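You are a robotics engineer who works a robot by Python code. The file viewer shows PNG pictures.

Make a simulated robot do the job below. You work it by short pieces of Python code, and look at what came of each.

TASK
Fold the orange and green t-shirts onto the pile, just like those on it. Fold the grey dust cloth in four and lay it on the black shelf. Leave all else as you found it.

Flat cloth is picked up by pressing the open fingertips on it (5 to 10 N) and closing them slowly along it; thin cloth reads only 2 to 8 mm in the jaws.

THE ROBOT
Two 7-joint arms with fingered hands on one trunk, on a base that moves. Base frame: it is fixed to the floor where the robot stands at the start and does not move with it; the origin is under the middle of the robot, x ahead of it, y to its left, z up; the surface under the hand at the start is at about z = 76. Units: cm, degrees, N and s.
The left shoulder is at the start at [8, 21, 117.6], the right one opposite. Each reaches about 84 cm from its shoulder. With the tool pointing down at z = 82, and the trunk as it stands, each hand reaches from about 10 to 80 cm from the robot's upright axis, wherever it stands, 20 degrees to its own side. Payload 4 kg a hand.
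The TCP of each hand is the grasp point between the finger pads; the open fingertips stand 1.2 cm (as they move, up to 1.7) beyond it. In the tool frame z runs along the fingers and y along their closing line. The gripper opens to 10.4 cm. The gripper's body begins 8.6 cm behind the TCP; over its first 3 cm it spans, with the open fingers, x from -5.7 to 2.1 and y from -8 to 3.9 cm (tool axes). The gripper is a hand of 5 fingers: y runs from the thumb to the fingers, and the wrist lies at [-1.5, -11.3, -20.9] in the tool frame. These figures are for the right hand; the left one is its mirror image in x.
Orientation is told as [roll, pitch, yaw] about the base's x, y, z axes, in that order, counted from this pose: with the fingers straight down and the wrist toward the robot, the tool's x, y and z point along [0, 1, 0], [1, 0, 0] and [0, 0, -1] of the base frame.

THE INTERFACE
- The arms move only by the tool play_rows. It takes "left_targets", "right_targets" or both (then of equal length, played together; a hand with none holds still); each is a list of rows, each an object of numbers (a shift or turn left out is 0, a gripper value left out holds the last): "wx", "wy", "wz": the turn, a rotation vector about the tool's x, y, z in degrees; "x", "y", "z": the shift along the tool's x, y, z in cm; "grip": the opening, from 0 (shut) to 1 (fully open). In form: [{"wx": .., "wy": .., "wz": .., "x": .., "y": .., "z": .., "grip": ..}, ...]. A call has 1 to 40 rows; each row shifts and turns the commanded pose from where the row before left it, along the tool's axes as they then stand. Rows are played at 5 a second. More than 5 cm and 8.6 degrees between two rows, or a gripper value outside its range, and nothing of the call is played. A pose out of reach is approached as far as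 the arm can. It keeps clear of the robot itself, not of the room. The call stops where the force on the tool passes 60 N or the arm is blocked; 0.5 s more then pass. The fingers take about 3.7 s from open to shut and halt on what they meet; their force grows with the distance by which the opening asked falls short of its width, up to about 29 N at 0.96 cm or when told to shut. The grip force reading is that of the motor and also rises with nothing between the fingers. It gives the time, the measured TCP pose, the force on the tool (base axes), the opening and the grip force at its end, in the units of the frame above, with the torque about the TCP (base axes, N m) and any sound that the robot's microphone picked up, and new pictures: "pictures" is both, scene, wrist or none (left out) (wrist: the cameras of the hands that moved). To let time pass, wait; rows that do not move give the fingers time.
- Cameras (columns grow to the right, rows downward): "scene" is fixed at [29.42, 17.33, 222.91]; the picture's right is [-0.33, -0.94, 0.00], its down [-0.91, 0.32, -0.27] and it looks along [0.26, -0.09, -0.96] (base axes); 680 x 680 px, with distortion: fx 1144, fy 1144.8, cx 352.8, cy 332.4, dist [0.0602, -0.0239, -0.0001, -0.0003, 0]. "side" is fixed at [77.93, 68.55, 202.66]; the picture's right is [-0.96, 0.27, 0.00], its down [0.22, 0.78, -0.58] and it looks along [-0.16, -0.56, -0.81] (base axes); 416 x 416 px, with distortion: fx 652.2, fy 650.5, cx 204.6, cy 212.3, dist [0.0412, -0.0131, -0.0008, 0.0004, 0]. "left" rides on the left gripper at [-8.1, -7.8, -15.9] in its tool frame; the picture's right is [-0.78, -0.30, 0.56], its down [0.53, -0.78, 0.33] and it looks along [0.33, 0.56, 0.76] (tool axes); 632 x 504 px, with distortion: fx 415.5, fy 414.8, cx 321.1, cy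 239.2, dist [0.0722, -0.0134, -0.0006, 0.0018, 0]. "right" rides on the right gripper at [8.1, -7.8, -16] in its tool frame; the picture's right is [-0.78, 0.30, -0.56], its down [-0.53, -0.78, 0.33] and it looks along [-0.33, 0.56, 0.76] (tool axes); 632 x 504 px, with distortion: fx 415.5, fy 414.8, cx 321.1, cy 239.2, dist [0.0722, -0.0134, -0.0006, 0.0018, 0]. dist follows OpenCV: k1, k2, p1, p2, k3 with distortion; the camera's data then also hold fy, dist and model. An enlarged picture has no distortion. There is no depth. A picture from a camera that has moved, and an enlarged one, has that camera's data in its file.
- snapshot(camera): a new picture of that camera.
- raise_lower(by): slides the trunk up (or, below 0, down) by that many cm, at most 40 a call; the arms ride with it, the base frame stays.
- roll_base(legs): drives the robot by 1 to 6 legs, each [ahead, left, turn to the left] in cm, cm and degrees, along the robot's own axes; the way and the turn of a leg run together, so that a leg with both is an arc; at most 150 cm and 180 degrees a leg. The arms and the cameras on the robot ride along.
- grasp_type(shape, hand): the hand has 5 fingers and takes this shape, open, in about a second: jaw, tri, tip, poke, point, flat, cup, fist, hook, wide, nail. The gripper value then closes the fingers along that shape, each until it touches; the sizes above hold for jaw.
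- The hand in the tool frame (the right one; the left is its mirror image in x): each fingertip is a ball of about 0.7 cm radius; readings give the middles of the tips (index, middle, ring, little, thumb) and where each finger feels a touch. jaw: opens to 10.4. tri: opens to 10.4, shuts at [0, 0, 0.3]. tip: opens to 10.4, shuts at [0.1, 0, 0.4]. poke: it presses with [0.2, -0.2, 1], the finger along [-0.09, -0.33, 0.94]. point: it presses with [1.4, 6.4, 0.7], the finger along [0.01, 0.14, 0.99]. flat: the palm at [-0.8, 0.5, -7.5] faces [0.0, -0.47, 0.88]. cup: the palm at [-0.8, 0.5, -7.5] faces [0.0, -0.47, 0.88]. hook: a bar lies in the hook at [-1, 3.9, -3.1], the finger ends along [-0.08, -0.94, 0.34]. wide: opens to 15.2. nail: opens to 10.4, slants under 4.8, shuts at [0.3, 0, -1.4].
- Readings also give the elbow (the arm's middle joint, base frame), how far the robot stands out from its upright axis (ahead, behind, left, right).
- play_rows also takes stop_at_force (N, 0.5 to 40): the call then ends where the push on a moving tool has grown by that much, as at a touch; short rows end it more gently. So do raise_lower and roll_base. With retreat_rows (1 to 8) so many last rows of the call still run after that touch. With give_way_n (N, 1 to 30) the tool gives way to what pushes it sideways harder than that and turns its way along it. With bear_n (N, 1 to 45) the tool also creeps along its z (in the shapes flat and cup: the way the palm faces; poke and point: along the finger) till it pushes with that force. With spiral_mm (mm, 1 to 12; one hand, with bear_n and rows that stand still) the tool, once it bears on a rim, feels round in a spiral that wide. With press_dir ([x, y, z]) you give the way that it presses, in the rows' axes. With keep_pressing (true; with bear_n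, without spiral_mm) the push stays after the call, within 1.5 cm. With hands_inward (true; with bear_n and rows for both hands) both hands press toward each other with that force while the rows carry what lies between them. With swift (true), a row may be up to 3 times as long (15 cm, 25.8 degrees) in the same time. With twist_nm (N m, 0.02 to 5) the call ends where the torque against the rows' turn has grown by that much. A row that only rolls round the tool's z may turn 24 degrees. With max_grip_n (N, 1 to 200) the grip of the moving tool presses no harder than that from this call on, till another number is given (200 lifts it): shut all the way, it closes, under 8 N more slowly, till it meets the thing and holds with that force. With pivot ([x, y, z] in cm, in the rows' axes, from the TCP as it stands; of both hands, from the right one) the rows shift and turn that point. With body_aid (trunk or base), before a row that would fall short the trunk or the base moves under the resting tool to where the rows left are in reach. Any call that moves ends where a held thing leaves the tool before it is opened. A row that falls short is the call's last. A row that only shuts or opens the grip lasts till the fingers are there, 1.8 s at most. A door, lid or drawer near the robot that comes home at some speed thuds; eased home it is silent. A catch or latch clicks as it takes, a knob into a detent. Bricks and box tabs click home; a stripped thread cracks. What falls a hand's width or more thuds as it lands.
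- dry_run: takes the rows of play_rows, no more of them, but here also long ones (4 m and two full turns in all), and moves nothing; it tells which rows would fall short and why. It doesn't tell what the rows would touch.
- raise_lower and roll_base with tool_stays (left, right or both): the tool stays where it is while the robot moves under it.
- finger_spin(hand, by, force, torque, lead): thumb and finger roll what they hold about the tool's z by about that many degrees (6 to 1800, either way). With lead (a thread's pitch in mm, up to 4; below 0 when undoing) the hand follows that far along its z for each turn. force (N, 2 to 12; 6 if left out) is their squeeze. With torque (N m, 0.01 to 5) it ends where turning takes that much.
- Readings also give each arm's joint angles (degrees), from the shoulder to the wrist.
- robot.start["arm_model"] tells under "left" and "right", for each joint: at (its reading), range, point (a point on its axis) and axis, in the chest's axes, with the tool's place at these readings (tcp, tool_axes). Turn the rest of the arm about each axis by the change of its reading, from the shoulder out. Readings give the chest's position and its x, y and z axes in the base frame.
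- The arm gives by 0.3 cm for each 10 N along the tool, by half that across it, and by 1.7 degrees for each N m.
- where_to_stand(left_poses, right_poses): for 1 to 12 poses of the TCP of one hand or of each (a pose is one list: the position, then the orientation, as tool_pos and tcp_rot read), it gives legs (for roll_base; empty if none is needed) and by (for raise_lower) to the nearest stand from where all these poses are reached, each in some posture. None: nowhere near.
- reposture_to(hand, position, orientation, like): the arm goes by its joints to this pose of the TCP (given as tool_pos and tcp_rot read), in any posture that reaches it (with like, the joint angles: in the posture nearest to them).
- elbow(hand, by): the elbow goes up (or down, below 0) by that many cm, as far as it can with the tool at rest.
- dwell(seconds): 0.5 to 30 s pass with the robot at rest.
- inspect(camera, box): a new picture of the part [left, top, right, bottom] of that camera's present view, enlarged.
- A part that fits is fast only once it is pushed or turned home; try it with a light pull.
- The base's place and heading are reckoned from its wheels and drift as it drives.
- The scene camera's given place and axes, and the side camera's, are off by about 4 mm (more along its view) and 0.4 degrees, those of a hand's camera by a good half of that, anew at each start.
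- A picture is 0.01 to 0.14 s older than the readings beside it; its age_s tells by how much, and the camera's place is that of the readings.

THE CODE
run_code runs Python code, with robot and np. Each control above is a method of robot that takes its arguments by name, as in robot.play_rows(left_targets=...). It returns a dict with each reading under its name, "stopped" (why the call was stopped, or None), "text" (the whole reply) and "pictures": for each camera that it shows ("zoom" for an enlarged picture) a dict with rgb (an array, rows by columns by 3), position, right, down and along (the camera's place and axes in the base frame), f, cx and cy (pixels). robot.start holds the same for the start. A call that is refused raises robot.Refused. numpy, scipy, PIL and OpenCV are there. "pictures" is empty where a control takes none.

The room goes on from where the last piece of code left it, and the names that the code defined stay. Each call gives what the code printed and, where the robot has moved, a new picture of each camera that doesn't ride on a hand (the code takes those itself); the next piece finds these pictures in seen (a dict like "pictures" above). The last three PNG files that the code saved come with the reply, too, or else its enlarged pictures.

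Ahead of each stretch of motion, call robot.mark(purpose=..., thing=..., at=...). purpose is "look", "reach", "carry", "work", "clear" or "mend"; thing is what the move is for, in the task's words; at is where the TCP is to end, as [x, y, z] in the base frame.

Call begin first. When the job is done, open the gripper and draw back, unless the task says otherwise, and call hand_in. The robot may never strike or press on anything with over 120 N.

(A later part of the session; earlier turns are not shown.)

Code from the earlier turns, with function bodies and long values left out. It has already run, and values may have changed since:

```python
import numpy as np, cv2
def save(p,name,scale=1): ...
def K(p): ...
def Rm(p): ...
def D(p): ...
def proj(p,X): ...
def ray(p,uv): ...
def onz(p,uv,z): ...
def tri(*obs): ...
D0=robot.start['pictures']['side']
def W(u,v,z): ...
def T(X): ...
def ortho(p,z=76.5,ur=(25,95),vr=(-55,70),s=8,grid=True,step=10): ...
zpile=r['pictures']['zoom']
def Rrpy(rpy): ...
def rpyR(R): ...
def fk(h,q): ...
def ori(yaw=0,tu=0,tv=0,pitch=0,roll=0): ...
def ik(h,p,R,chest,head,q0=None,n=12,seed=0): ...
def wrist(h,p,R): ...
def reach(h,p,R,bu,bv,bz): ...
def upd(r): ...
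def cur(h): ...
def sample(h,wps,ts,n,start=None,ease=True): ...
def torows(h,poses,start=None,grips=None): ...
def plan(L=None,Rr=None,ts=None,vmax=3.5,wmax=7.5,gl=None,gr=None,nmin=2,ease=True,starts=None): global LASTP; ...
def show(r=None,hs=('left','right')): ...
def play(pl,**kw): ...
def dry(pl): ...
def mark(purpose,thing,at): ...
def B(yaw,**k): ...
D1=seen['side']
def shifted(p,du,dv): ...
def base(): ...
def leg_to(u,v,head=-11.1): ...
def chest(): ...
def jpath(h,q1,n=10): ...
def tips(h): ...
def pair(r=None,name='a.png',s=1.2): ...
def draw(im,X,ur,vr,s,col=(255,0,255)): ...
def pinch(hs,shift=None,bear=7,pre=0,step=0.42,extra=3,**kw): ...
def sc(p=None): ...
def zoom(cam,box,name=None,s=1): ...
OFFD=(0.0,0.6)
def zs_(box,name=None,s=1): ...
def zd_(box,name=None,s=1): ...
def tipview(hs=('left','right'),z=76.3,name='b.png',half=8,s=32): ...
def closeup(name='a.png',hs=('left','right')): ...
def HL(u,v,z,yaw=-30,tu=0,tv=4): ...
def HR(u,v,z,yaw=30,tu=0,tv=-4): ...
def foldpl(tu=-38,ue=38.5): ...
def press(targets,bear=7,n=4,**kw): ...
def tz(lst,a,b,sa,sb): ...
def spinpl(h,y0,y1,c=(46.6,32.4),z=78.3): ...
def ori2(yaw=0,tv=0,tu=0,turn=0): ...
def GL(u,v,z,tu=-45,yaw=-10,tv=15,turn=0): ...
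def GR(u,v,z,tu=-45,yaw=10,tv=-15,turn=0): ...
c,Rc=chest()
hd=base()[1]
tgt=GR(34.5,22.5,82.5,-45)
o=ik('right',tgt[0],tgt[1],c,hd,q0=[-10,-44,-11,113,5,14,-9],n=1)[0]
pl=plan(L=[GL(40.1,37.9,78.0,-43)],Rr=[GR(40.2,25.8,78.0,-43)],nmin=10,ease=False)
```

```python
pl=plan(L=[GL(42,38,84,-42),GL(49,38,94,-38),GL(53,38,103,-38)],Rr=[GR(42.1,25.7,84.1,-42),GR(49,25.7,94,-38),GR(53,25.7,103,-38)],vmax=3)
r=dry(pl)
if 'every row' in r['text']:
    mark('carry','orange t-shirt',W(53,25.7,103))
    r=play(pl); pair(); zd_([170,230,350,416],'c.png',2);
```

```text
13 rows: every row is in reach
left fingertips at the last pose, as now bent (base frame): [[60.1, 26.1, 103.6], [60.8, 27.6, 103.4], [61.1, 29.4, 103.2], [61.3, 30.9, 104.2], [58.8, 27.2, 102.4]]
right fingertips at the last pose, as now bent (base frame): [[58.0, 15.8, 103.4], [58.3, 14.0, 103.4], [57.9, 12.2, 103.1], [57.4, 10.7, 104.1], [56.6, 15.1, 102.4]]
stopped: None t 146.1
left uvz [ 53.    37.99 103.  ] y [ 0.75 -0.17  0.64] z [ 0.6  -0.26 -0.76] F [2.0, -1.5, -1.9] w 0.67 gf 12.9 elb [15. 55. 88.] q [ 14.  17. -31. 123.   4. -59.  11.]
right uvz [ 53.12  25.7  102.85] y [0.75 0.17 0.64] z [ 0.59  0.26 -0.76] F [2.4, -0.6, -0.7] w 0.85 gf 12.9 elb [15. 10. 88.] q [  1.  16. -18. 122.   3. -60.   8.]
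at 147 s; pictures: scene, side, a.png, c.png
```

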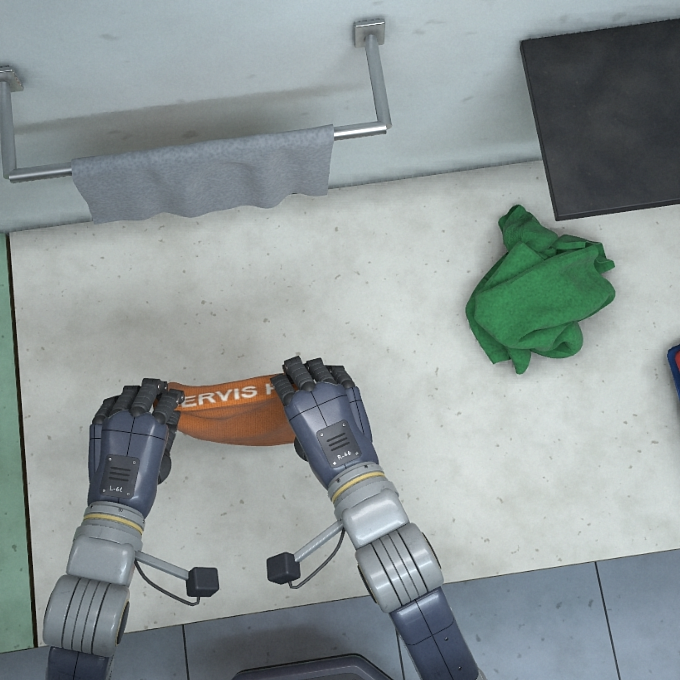

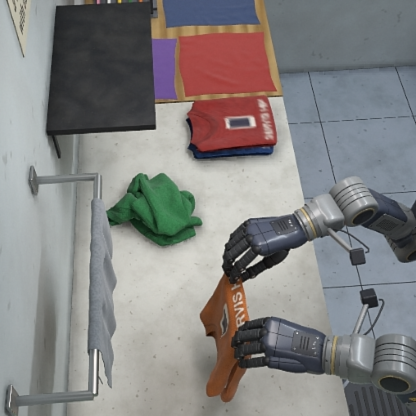

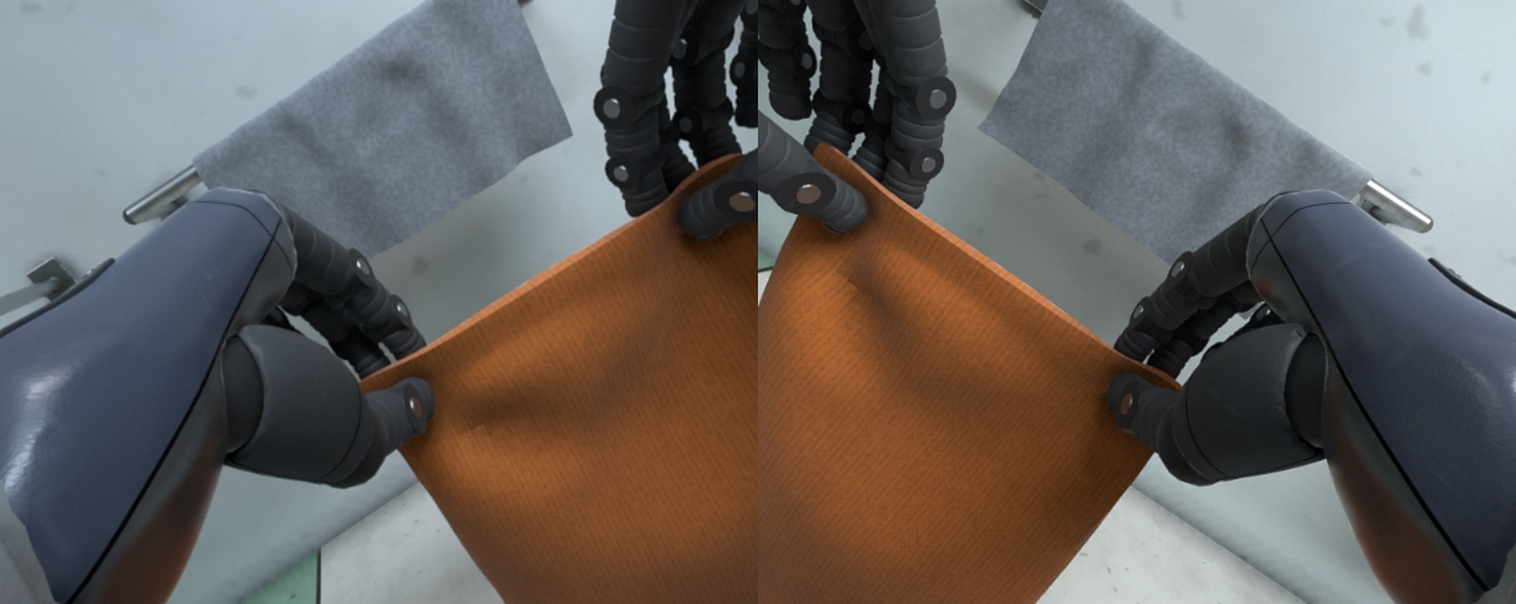

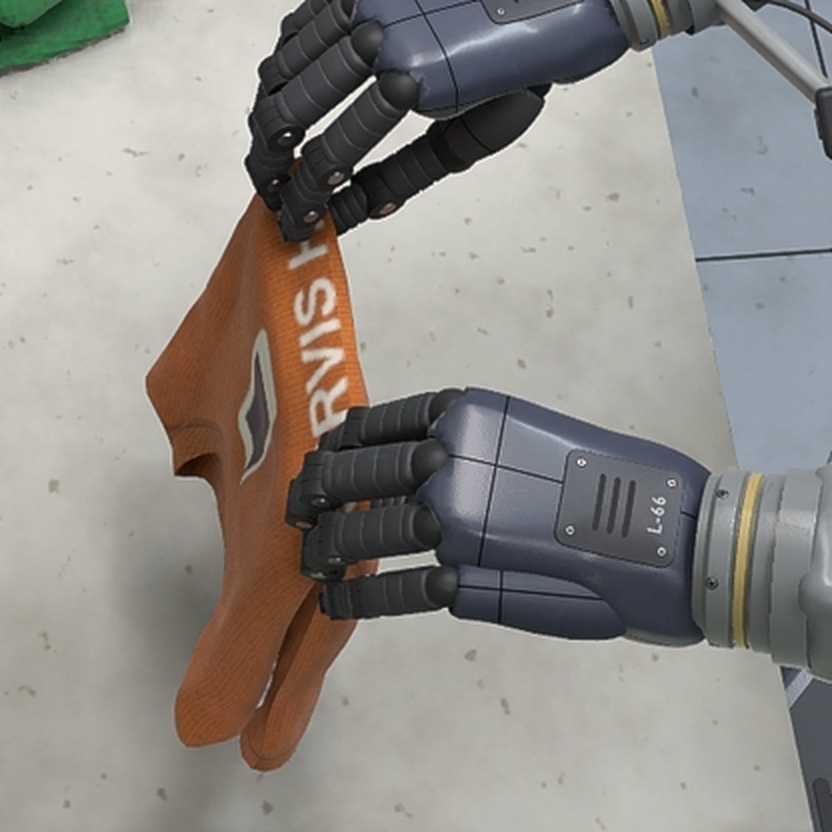

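```python
mark('carry','orange t-shirt',W(53,-37,103))
r=upd(robot.roll_base(legs=[leg_to(0.5,-31)])); show(r); print(T(base()[0]),base()[1]); a,b=pair(); zd_([150,20,330,200],'c.png',2);
```

```text
stopped: None t 150.3
left uvz [ 53.33 -24.21 103.02] y [ 0.75 -0.16  0.64] z [ 0.6  -0.25 -0.76] F [1.2, -1.2, -1.5] w 0.67 gf 12.6 elb [15. -8. 88.] q [ 14.  17. -31. 123.   5. -60.  11.]
right uvz [ 53.55 -36.53 102.88] y [0.75 0.17 0.64] z [ 0.59  0.26 -0.76] F [2.1, -1.2, -0.8] w 0.85 gf 12.9 elb [ 15. -53.  88.] q [  1.  16. -18. 122.   3. -60.   8.]
[  0.7  -31.23   0.  ] -10.5
at 151 s; pictures: scene, side, a.png, c.png
```

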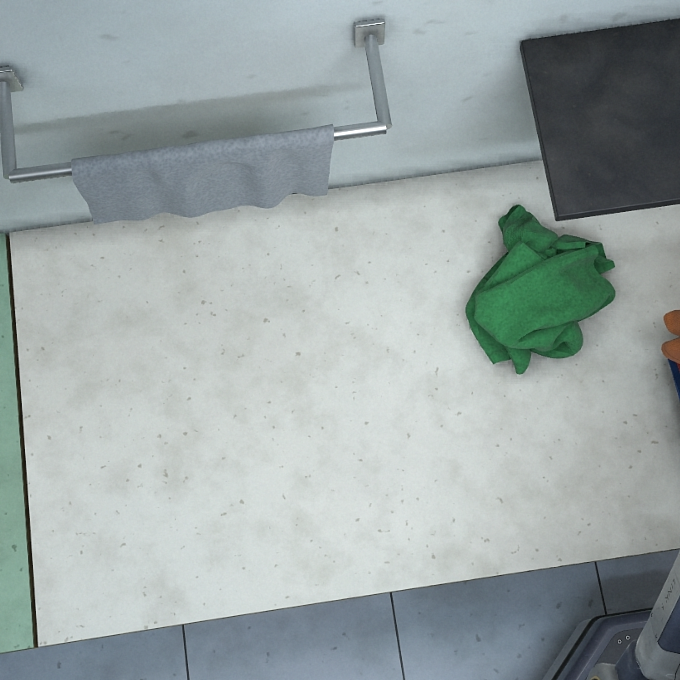

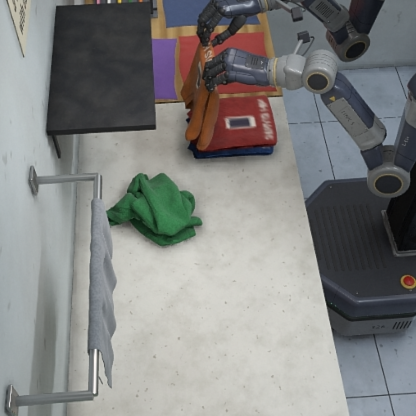

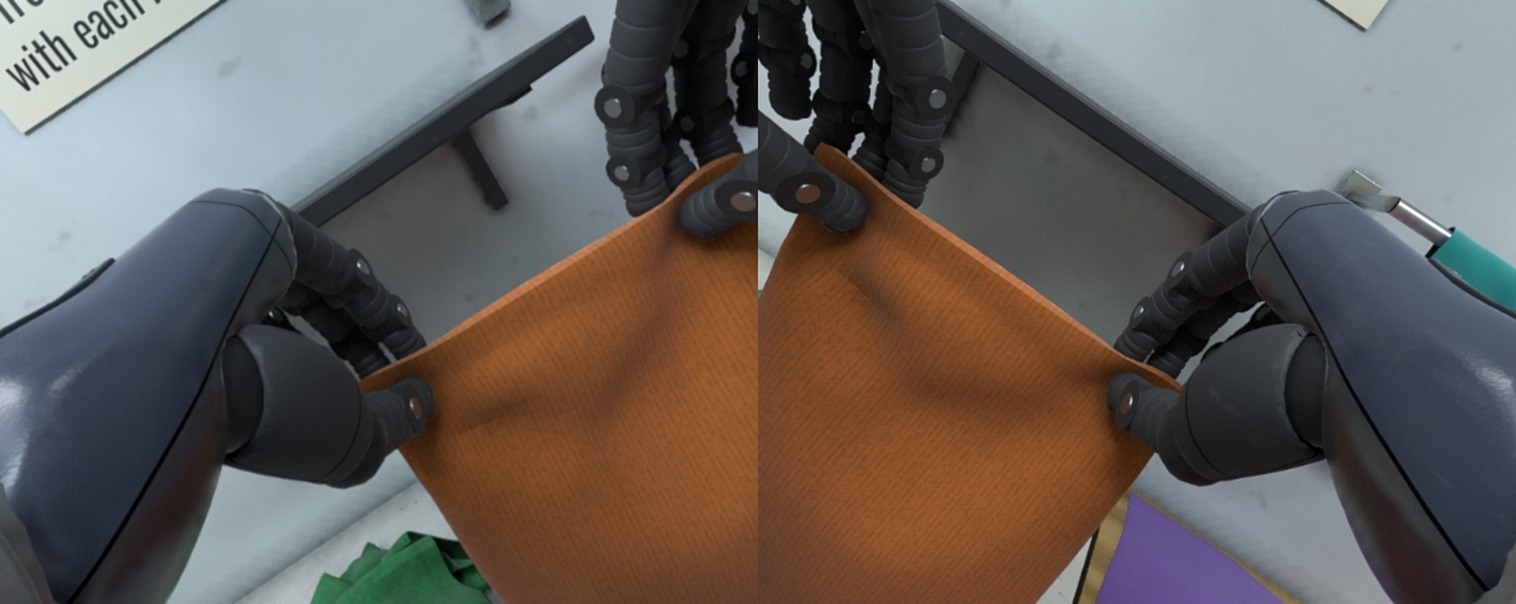

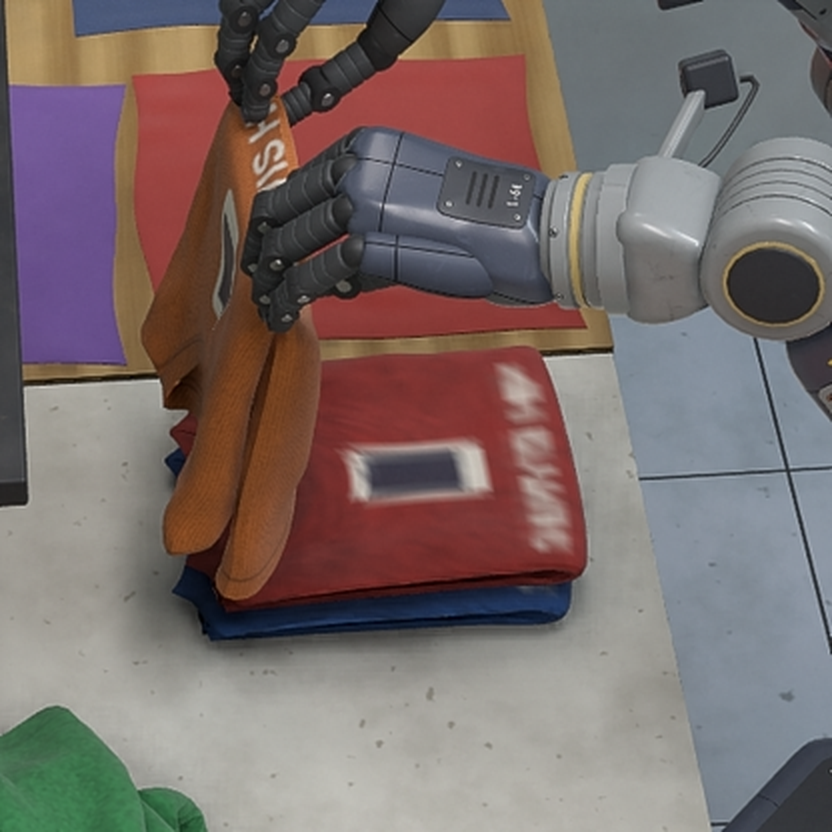

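```python
def overlay(p,X,name=None,s=1,col=(255,0,255),rad=0.7):
    im=np.ascontiguousarray(p['rgb']).copy()
    if s!=1: im=cv2.resize(im,None,fx=s,fy=s,interpolation=cv2.INTER_CUBIC)
    for x in np.atleast_2d(X):
        uv=(proj(p,x)[0]+0.5)*s-0.5; d=(x-np.array(p['position']))@np.array(p['along'])
        if uv[0]>-900: cv2.circle(im,(int(round(uv[0])),int(round(uv[1]))),max(2,int(p['f']*s*rad/d)),col,1,cv2.LINE_AA)
    if name: save(im,name)
    return im
zd=zd_([170,10,270,110]); overlay(zd,np.r_[tips('left'),tips('right')],'a.png',2)
za=zs_([620,290,680,380],'b.png',1); zb=zd_([170,90,250,170],'c.png',1.6)
# shelf corner (front right) from both hand cameras
print('shelf front right top',T(onz(shifted(D0,*OFFD),[(151,1)],110.4)))
X,e=tri((a,(586/1.2,16/1.2)),(shifted(D1,*OFFD),(150,1))); print(T(X),e)
print('shelf edge from left cam, u at z=108.5',T(onz(a,[(592/1.2,40/1.2),(318/1.2,228/1.2)],108.5)))
```

```text
shelf front right top [[ 65.84 -42.85 110.4 ]]
[ 66.13 -43.63 109.68] [0.14, 0.14]
shelf edge from left cam, u at z=108.5 [[ 63.4  -41.8  108.5 ]
 [ 62.5  -24.43 108.5 ]]
at 151 s; pictures: a.png, b.png, c.png
```

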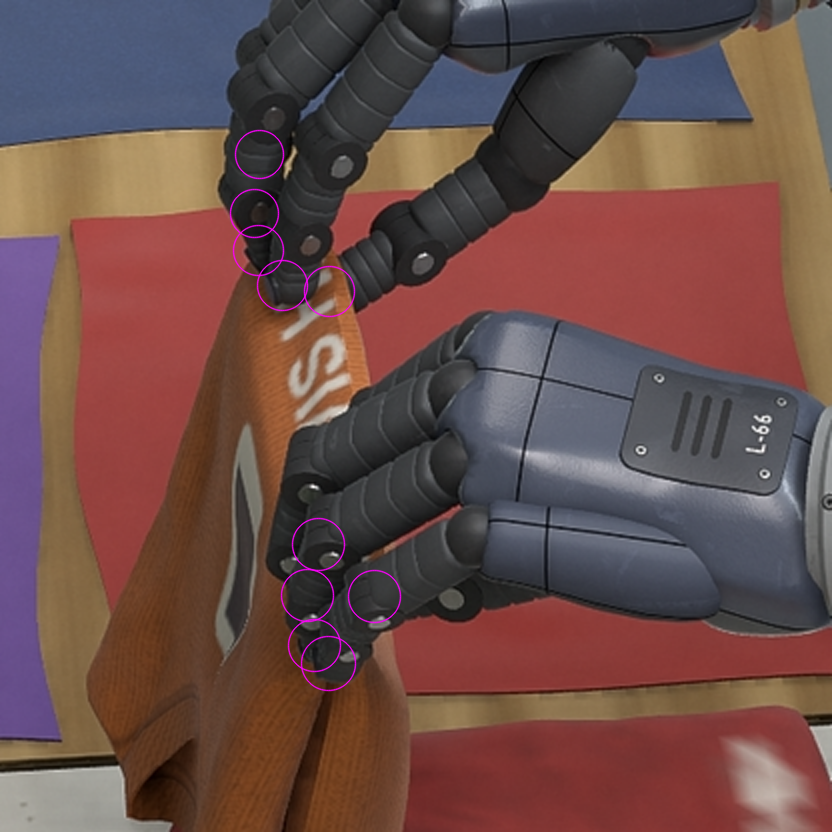

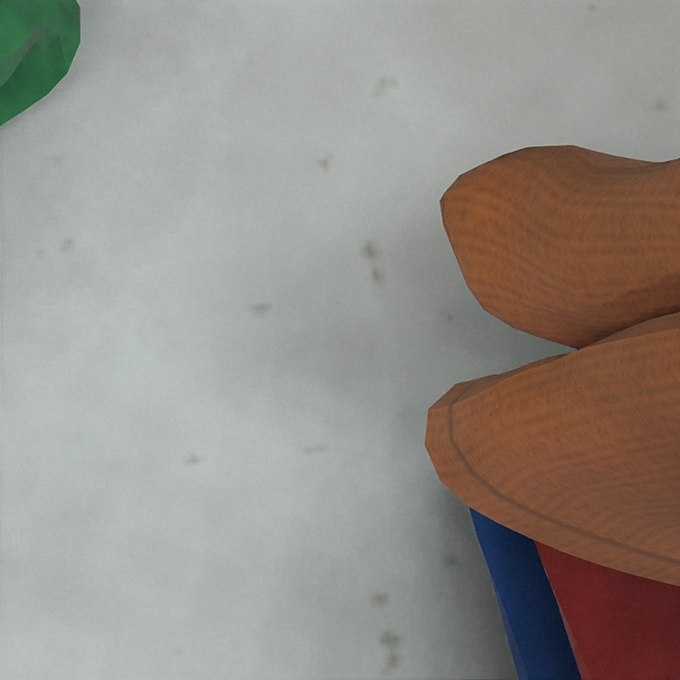

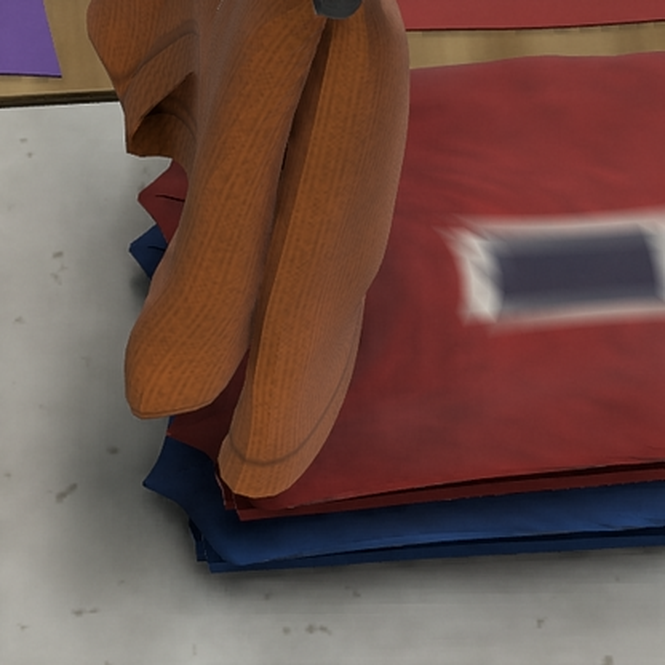

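```python
tz([('hem L bottom',(427,435),(250,497)),('shoulder L',(441,203),(140,417))],za,zb,1,1.6)
zs2=shifted(zpile,*OFFD)
for nm,a_,z in [('collarL',(90,565),78.7),('collarR',(59,318),78.7),('far R',(130,202),78.8),('near R',(745,155),79.2),('near L',(840,580),78.6),('far L',(200,643),78.4)]:
    print(nm,T(onz(zs2,[np.array(a_)/2.2],z)))
```

```text
hem L bottom [ 56.44 -21.19  83.47] [0.01, 0.01]
shoulder L [ 59.49 -21.15  87.16] [0.09, 0.09]
collarL [[ 58.45 -28.01  78.7 ]]
collarR [[ 58.76 -37.98  78.7 ]]
far R [[ 56.3  -42.61  78.8 ]]
near R [[ 37.37 -42.79  79.2 ]]
near L [[ 36.77 -25.86  78.6 ]]
far L [[ 55.47 -25.04  78.4 ]]
at 151 s; pictures: none, as the robot has not moved
```

```python
vl,vr=-26.95,-39.25
pts=[(58,101,-38),(57,97.8,-40),(51.5,94.3,-44),(45,87.8,-50),(39.3,82.2,-55)]
pl=plan(L=[GL(u,vl,z,t) for u,z,t in pts],Rr=[GR(u,vr,z,t) for u,z,t in pts],vmax=2.2)
r=dry(pl)
if 'every row' in r['text']:
    mark('carry','orange t-shirt',W(39.3,vr,82.2))
    r=play(pl); a,b=pair(); zd_([170,70,300,180],'c.png',2.2);
```

```text
21 rows: every row is in reach
left fingertips at the last pose, as now bent (base frame): [[33.9, -35.1, 83.0], [34.7, -33.6, 82.9], [35.0, -31.8, 82.7], [34.9, -30.1, 83.5], [33.0, -34.0, 81.4]]
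right fingertips at the last pose, as now bent (base frame): [[31.9, -45.5, 82.9], [32.0, -47.1, 83.0], [31.7, -48.9, 82.8], [30.9, -50.4, 83.5], [30.7, -46.1, 81.6]]
stopped: None t 156.6
left uvz [ 39.28 -27.06  82.22] y [ 0.53 -0.17  0.83] z [ 0.79 -0.26 -0.56] F [2.6, -0.5, 0.5] w 0.65 gf 12.8 elb [-9. -7. 94.] q [-10. -33. -14. 101.   6.  26. -13.]
right uvz [ 39.37 -39.34  82.21] y [0.53 0.17 0.83] z [ 0.79  0.26 -0.55] F [3.2, -0.6, 0.3] w 0.85 gf 13.0 elb [ -6. -64.  95.] q [-38. -36.   4. 102.  36.  32. -31.]
at 157 s; pictures: scene, side, a.png, c.png
```

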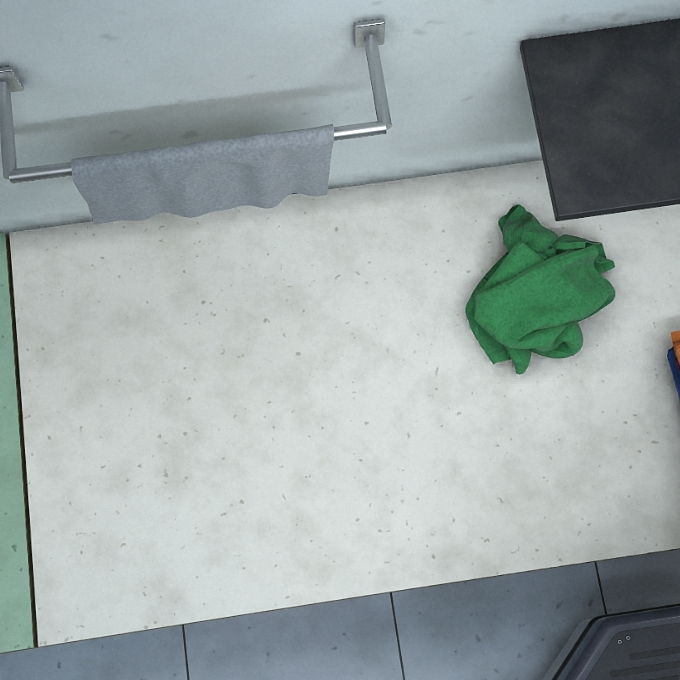

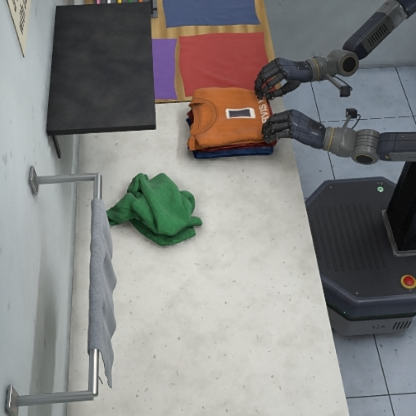

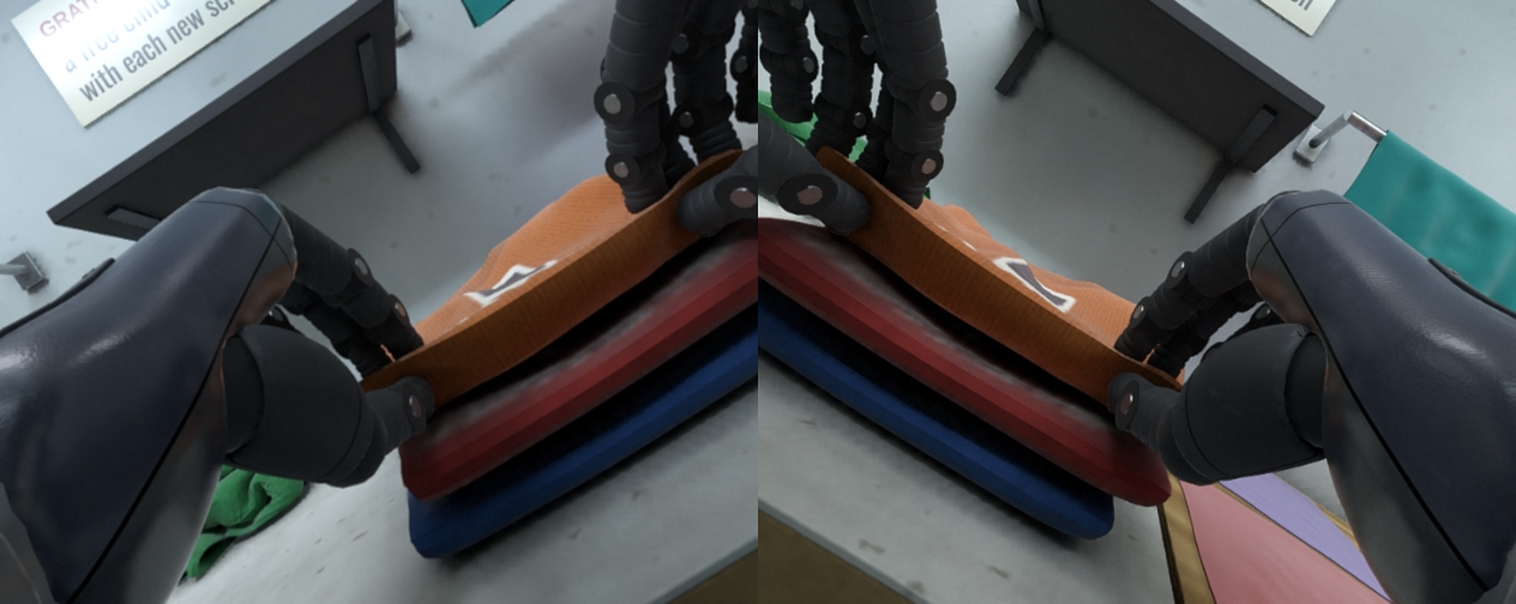

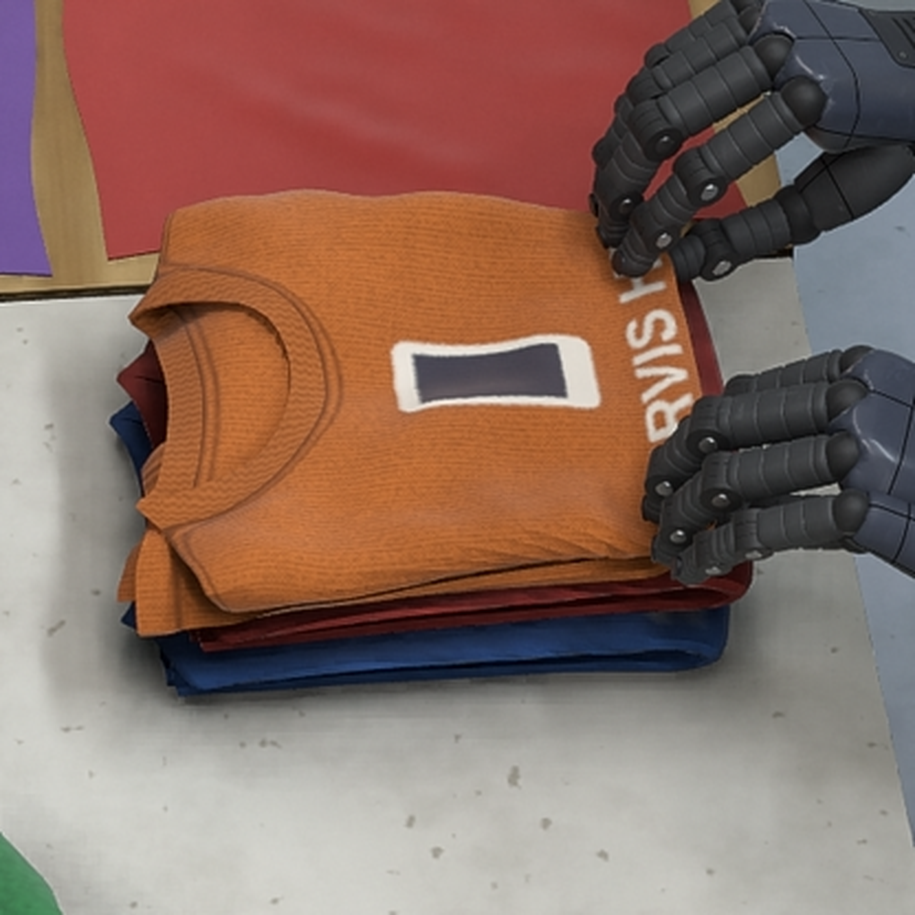

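```python
mark('carry','orange t-shirt',W(38.7,vr,81.6))
pl=plan(L=[GL(38.2,vl,81.6,-55)],Rr=[GR(38.7,vr,81.6,-55)],nmin=3)
for k in pl: pl[k]+=[dict(grip=0.14),dict(grip=0.22),dict(grip=0.26)]
r=play(pl)
mark('clear','orange t-shirt',W(33,vr,85))
pl=plan(L=[GL(35,vl,81.9,-55),GL(32.5,vl+2,86,-45)],Rr=[GR(35.3,vr,81.9,-55),GR(32.5,vr-2,86,-45)],vmax=2.5); dry(pl)
r=play(pl); a,b=pair(); zd=zd_([170,70,300,180],'c.png',2.2);
```

```text
stopped: None t 158.9
left uvz [ 38.09 -26.95  82.04] y [ 0.52 -0.16  0.84] z [ 0.8  -0.26 -0.55] F [2.4, -2.2, 7.2] w 2.88 gf 5.4 elb [-10.  -7.  94.] q [-10. -35. -14. 100.   6.  28. -13.]
right uvz [ 38.6  -39.18  82.1 ] y [0.53 0.16 0.83] z [ 0.79  0.26 -0.55] F [3.6, -0.2, 7.8] w 2.93 gf 7.8 elb [ -6. -64.  95.] q [-38. -37.   2. 102.  36.  33. -30.]
5 rows: every row is in reach
left fingertips at the last pose, as now bent (base frame): [[28.4, -32.0, 86.8], [29.3, -30.5, 86.7], [29.9, -28.9, 86.9], [30.0, -27.2, 87.8], [26.0, -30.2, 83.9]]
right fingertips at the last pose, as now bent (base frame): [[25.6, -46.1, 86.7], [25.8, -47.7, 86.6], [25.7, -49.5, 86.8], [25.1, -51.1, 87.6], [22.8, -46.7, 84.0]]
stopped: stopped in row 3 (left hand): the held thing left the tool; the commanded pose is now the measured one t 160.1
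left uvz [ 34.13 -26.54  82.13] y [ 0.58 -0.17  0.8 ] z [ 0.75 -0.26 -0.6 ] F [0.9, -0.2, -1.3] w 2.61 gf 0.1 elb [-13.  -6.  97.] q [-11. -44. -15. 106.   6.  28. -14.]
right uvz [ 34.29 -39.71  82.07] y [0.57 0.17 0.8 ] z [ 0.76  0.26 -0.6 ] F [3.6, -0.9, 0.1] w 2.48 gf 0.0 elb [ -9. -66.  98.] q [-35. -45.  -3. 107.  36.  35. -32.]
at 160 s; pictures: scene, side, a.png, c.png
```

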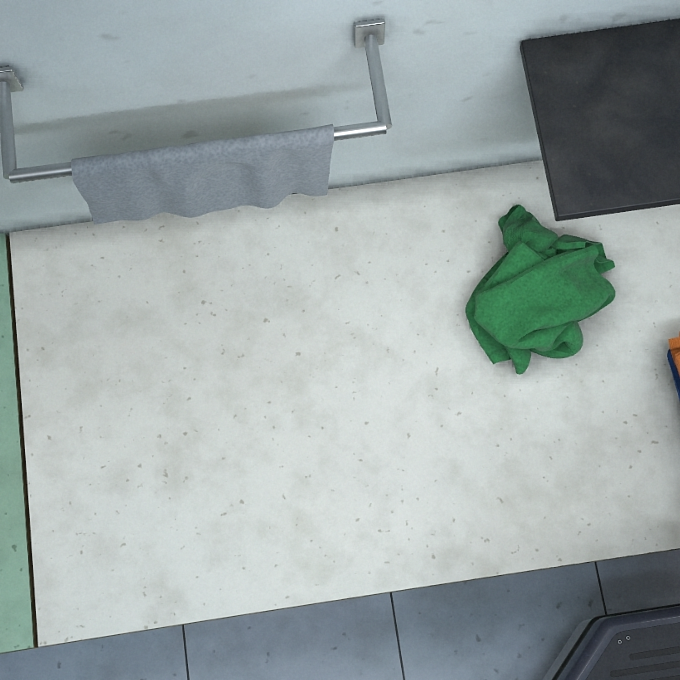

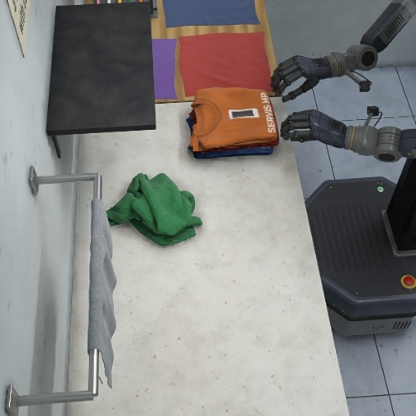

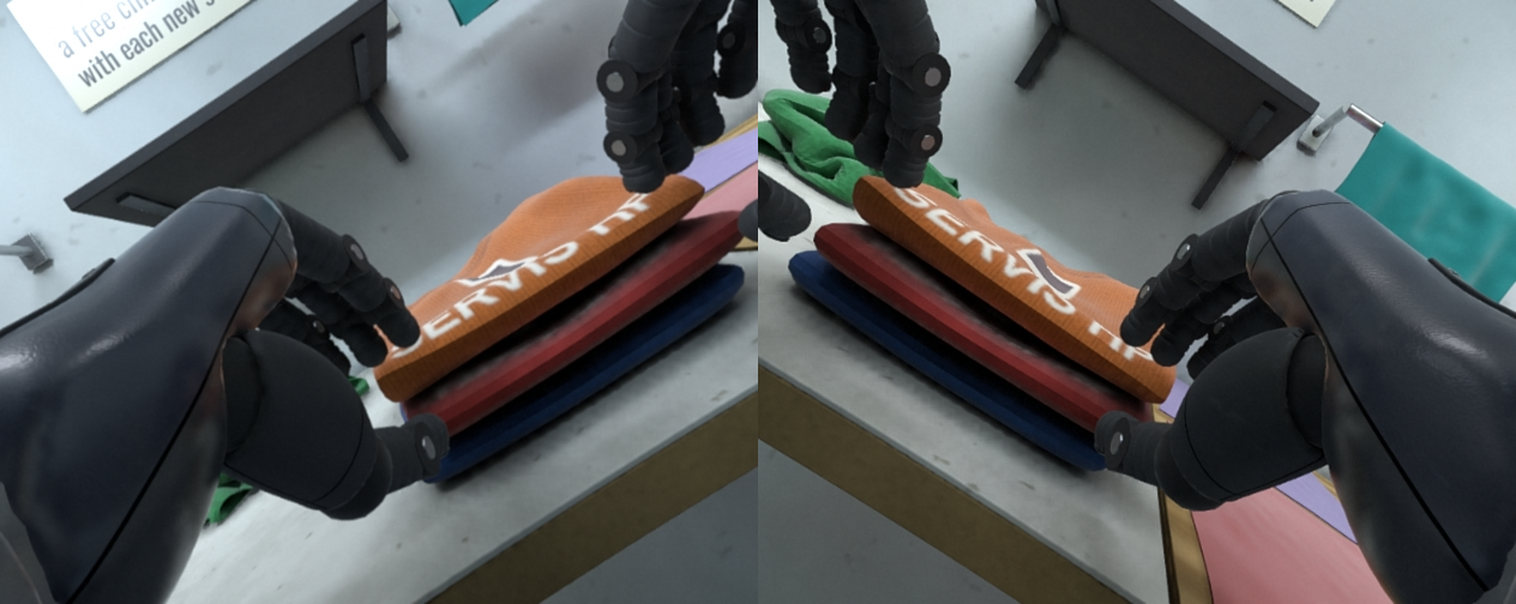

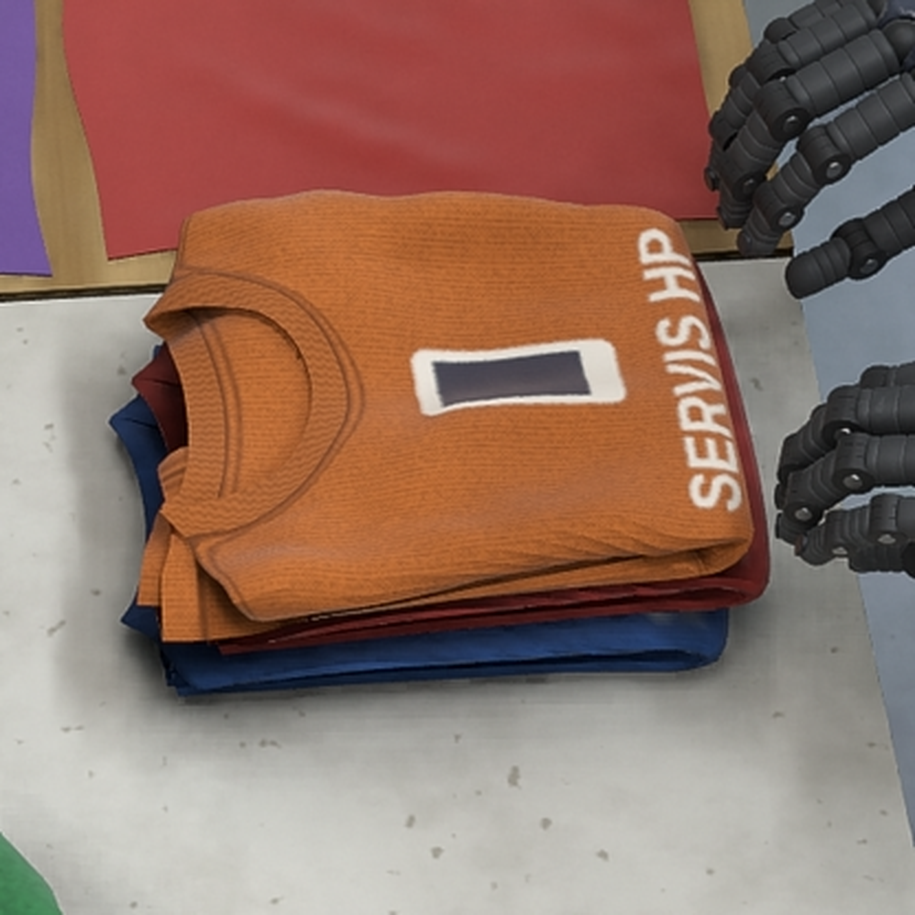

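```python
bv=T(base()[0])[1]
pl=plan(L=[GL(33,bv+8,88,-35),HL(42,bv+13,96,-30,tu=-8,tv=0)],Rr=[GR(33,bv-12,88,-35),HR(42,bv-15,96,30,tu=-8,tv=0)],vmax=4,gl=0.33,gr=0.33); dry(pl)
mark('reach','green t-shirt',W(42,bv+13,96))
r=play(pl)
mark('reach','green t-shirt',W(50,7,96))
r=upd(robot.roll_base(legs=[leg_to(9,-6)])); show(r); print(T(base()[0]),base()[1]); a,b=pair()
```

```text
9 rows: left hand would fall short: row 6 (row 6: the arm would meet the robot's body; short by 1.5 cm and 4.0 degrees; another posture of the arm reaches the last pose; with body_aid the robot looks for a place from which the rows are in reach)
right hand would fall short: row 6, 7 (row 6: the arm would meet the robot's body; short by 1.8 cm and 5.0 degrees; another posture of the arm reaches the last pose; with body_aid the robot looks for a place from which the rows are in reach)
left fingertips at the last pose, as now bent (base frame): [[38.9, -27.8, 95.8], [40.0, -26.5, 95.9], [41.1, -25.2, 96.4], [42.1, -24.2, 97.8], [36.1, -24.5, 95.4]]
right fingertips at the last pose, as now bent (base frame): [[34.0, -52.3, 95.8], [34.6, -53.9, 95.9], [35.2, -55.4, 96.3], [35.7, -56.8, 97.8], [30.4, -54.3, 95.4]]
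stopped: None t 161.8
left uvz [ 34.94 -20.96  92.19] y [ 0.85 -0.34  0.41] z [ 0.37 -0.17 -0.91] F [0.4, 0.4, -1.8] w 3.28 gf 0.0 elb [-8. -7. 93.] q [-12. -31.  -1. 144.  12. -53. -12.]
right uvz [ 34.75 -45.09  91.86] y [0.85 0.32 0.42] z [ 0.39  0.17 -0.91] F [1.4, -0.9, 0.6] w 3.35 gf 0.0 elb [-10. -53.  95.] q [ -3. -37.   8. 145.  32. -52. -28.]
stopped: None t 164.2
left uvz [43.34  3.97 92.16] y [ 0.85 -0.34  0.41] z [ 0.37 -0.17 -0.91] F [0.1, 1.2, -1.7] w 3.28 gf 0.2 elb [ 0. 18. 93.] q [-12. -31.  -1. 144.  12. -53. -12.]
right uvz [ 43.11 -20.16  91.82] y [0.85 0.32 0.42] z [ 0.39  0.17 -0.91] F [0.5, -0.9, 0.2] w 3.35 gf 0.0 elb [ -2. -28.  95.] q [ -3. -37.   8. 145.  32. -52. -28.]
[ 9.38 -6.47  0.  ] -10.4
at 164 s; pictures: scene, side, a.png
```

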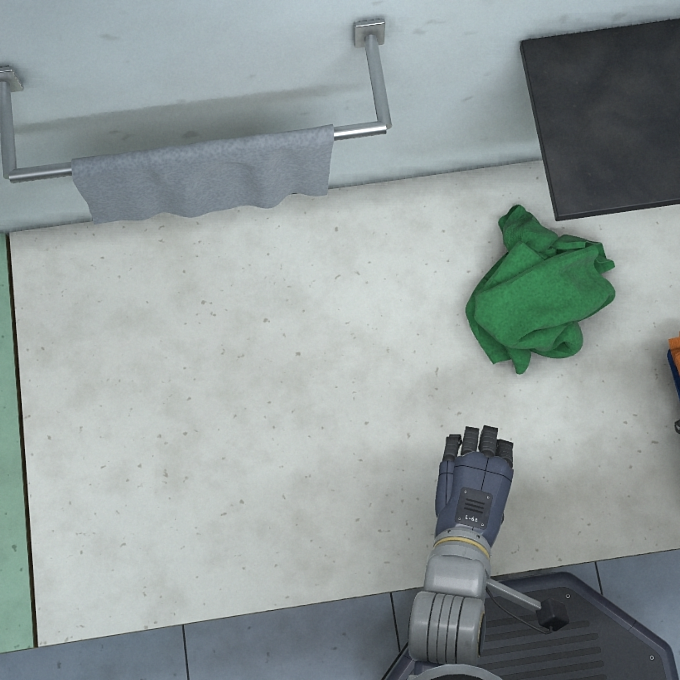

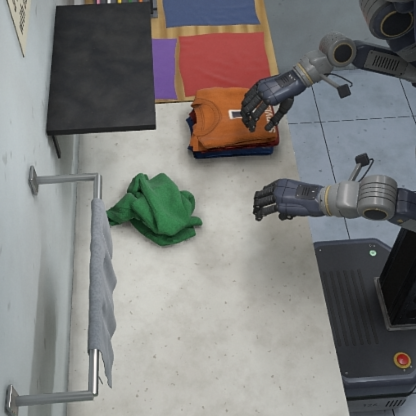

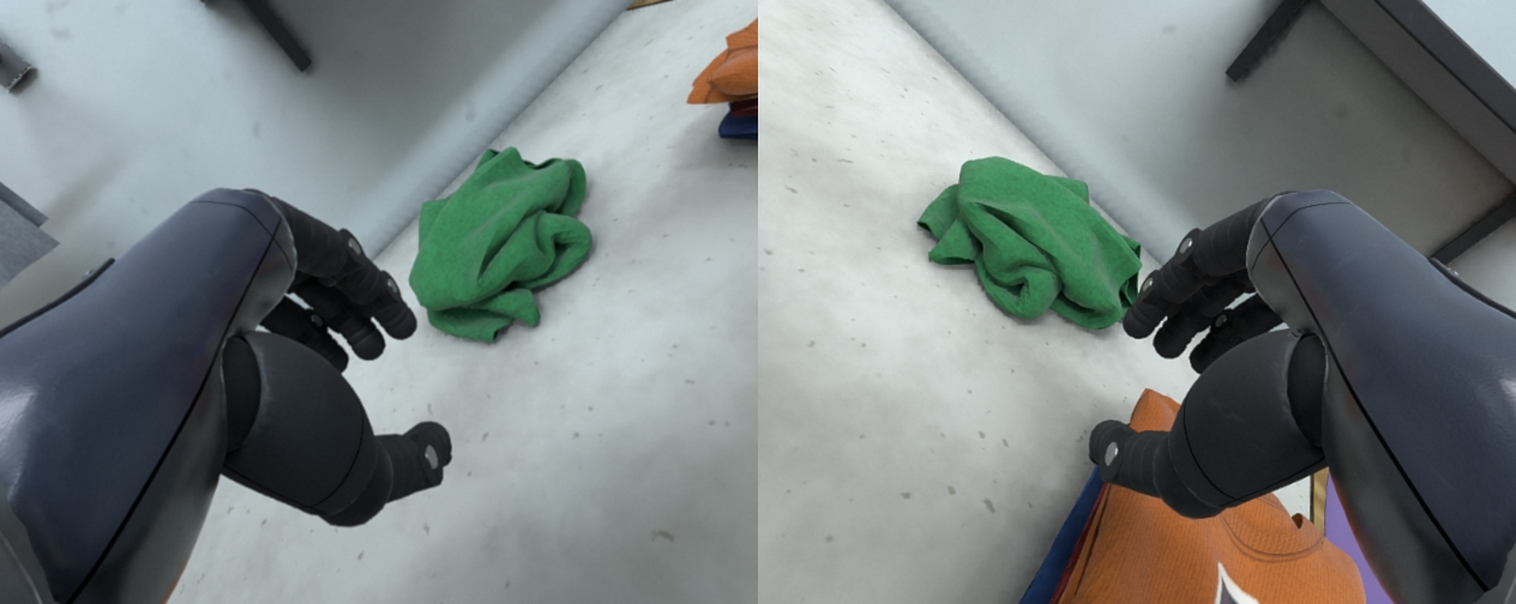

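```python
def boost(im,g=1.5):
    lab=cv2.cvtColor(np.ascontiguousarray(im),cv2.COLOR_RGB2LAB); lab[...,0]=cv2.createCLAHE(3.0,(4,4)).apply(lab[...,0]); return cv2.cvtColor(lab,cv2.COLOR_LAB2RGB)
gl_=zoom('left',[320,105,520,300]); gr_=zoom('right',[120,115,335,290])
save(np.hstack([boost(gl_['rgb']),boost(gr_['rgb'])]),'a.png',1.4)
gs1=zs_([510,215,625,330]); gs2=zs_([460,195,575,310]); save(np.hstack([boost(gs2['rgb']),boost(gs1['rgb'])]),'b.png',1.3)
gd1=zd_([108,165,178,235]); save(boost(gd1['rgb']),'c.png',2.2)
```

```text
at 164 s; pictures: a.png, b.png, c.png
```

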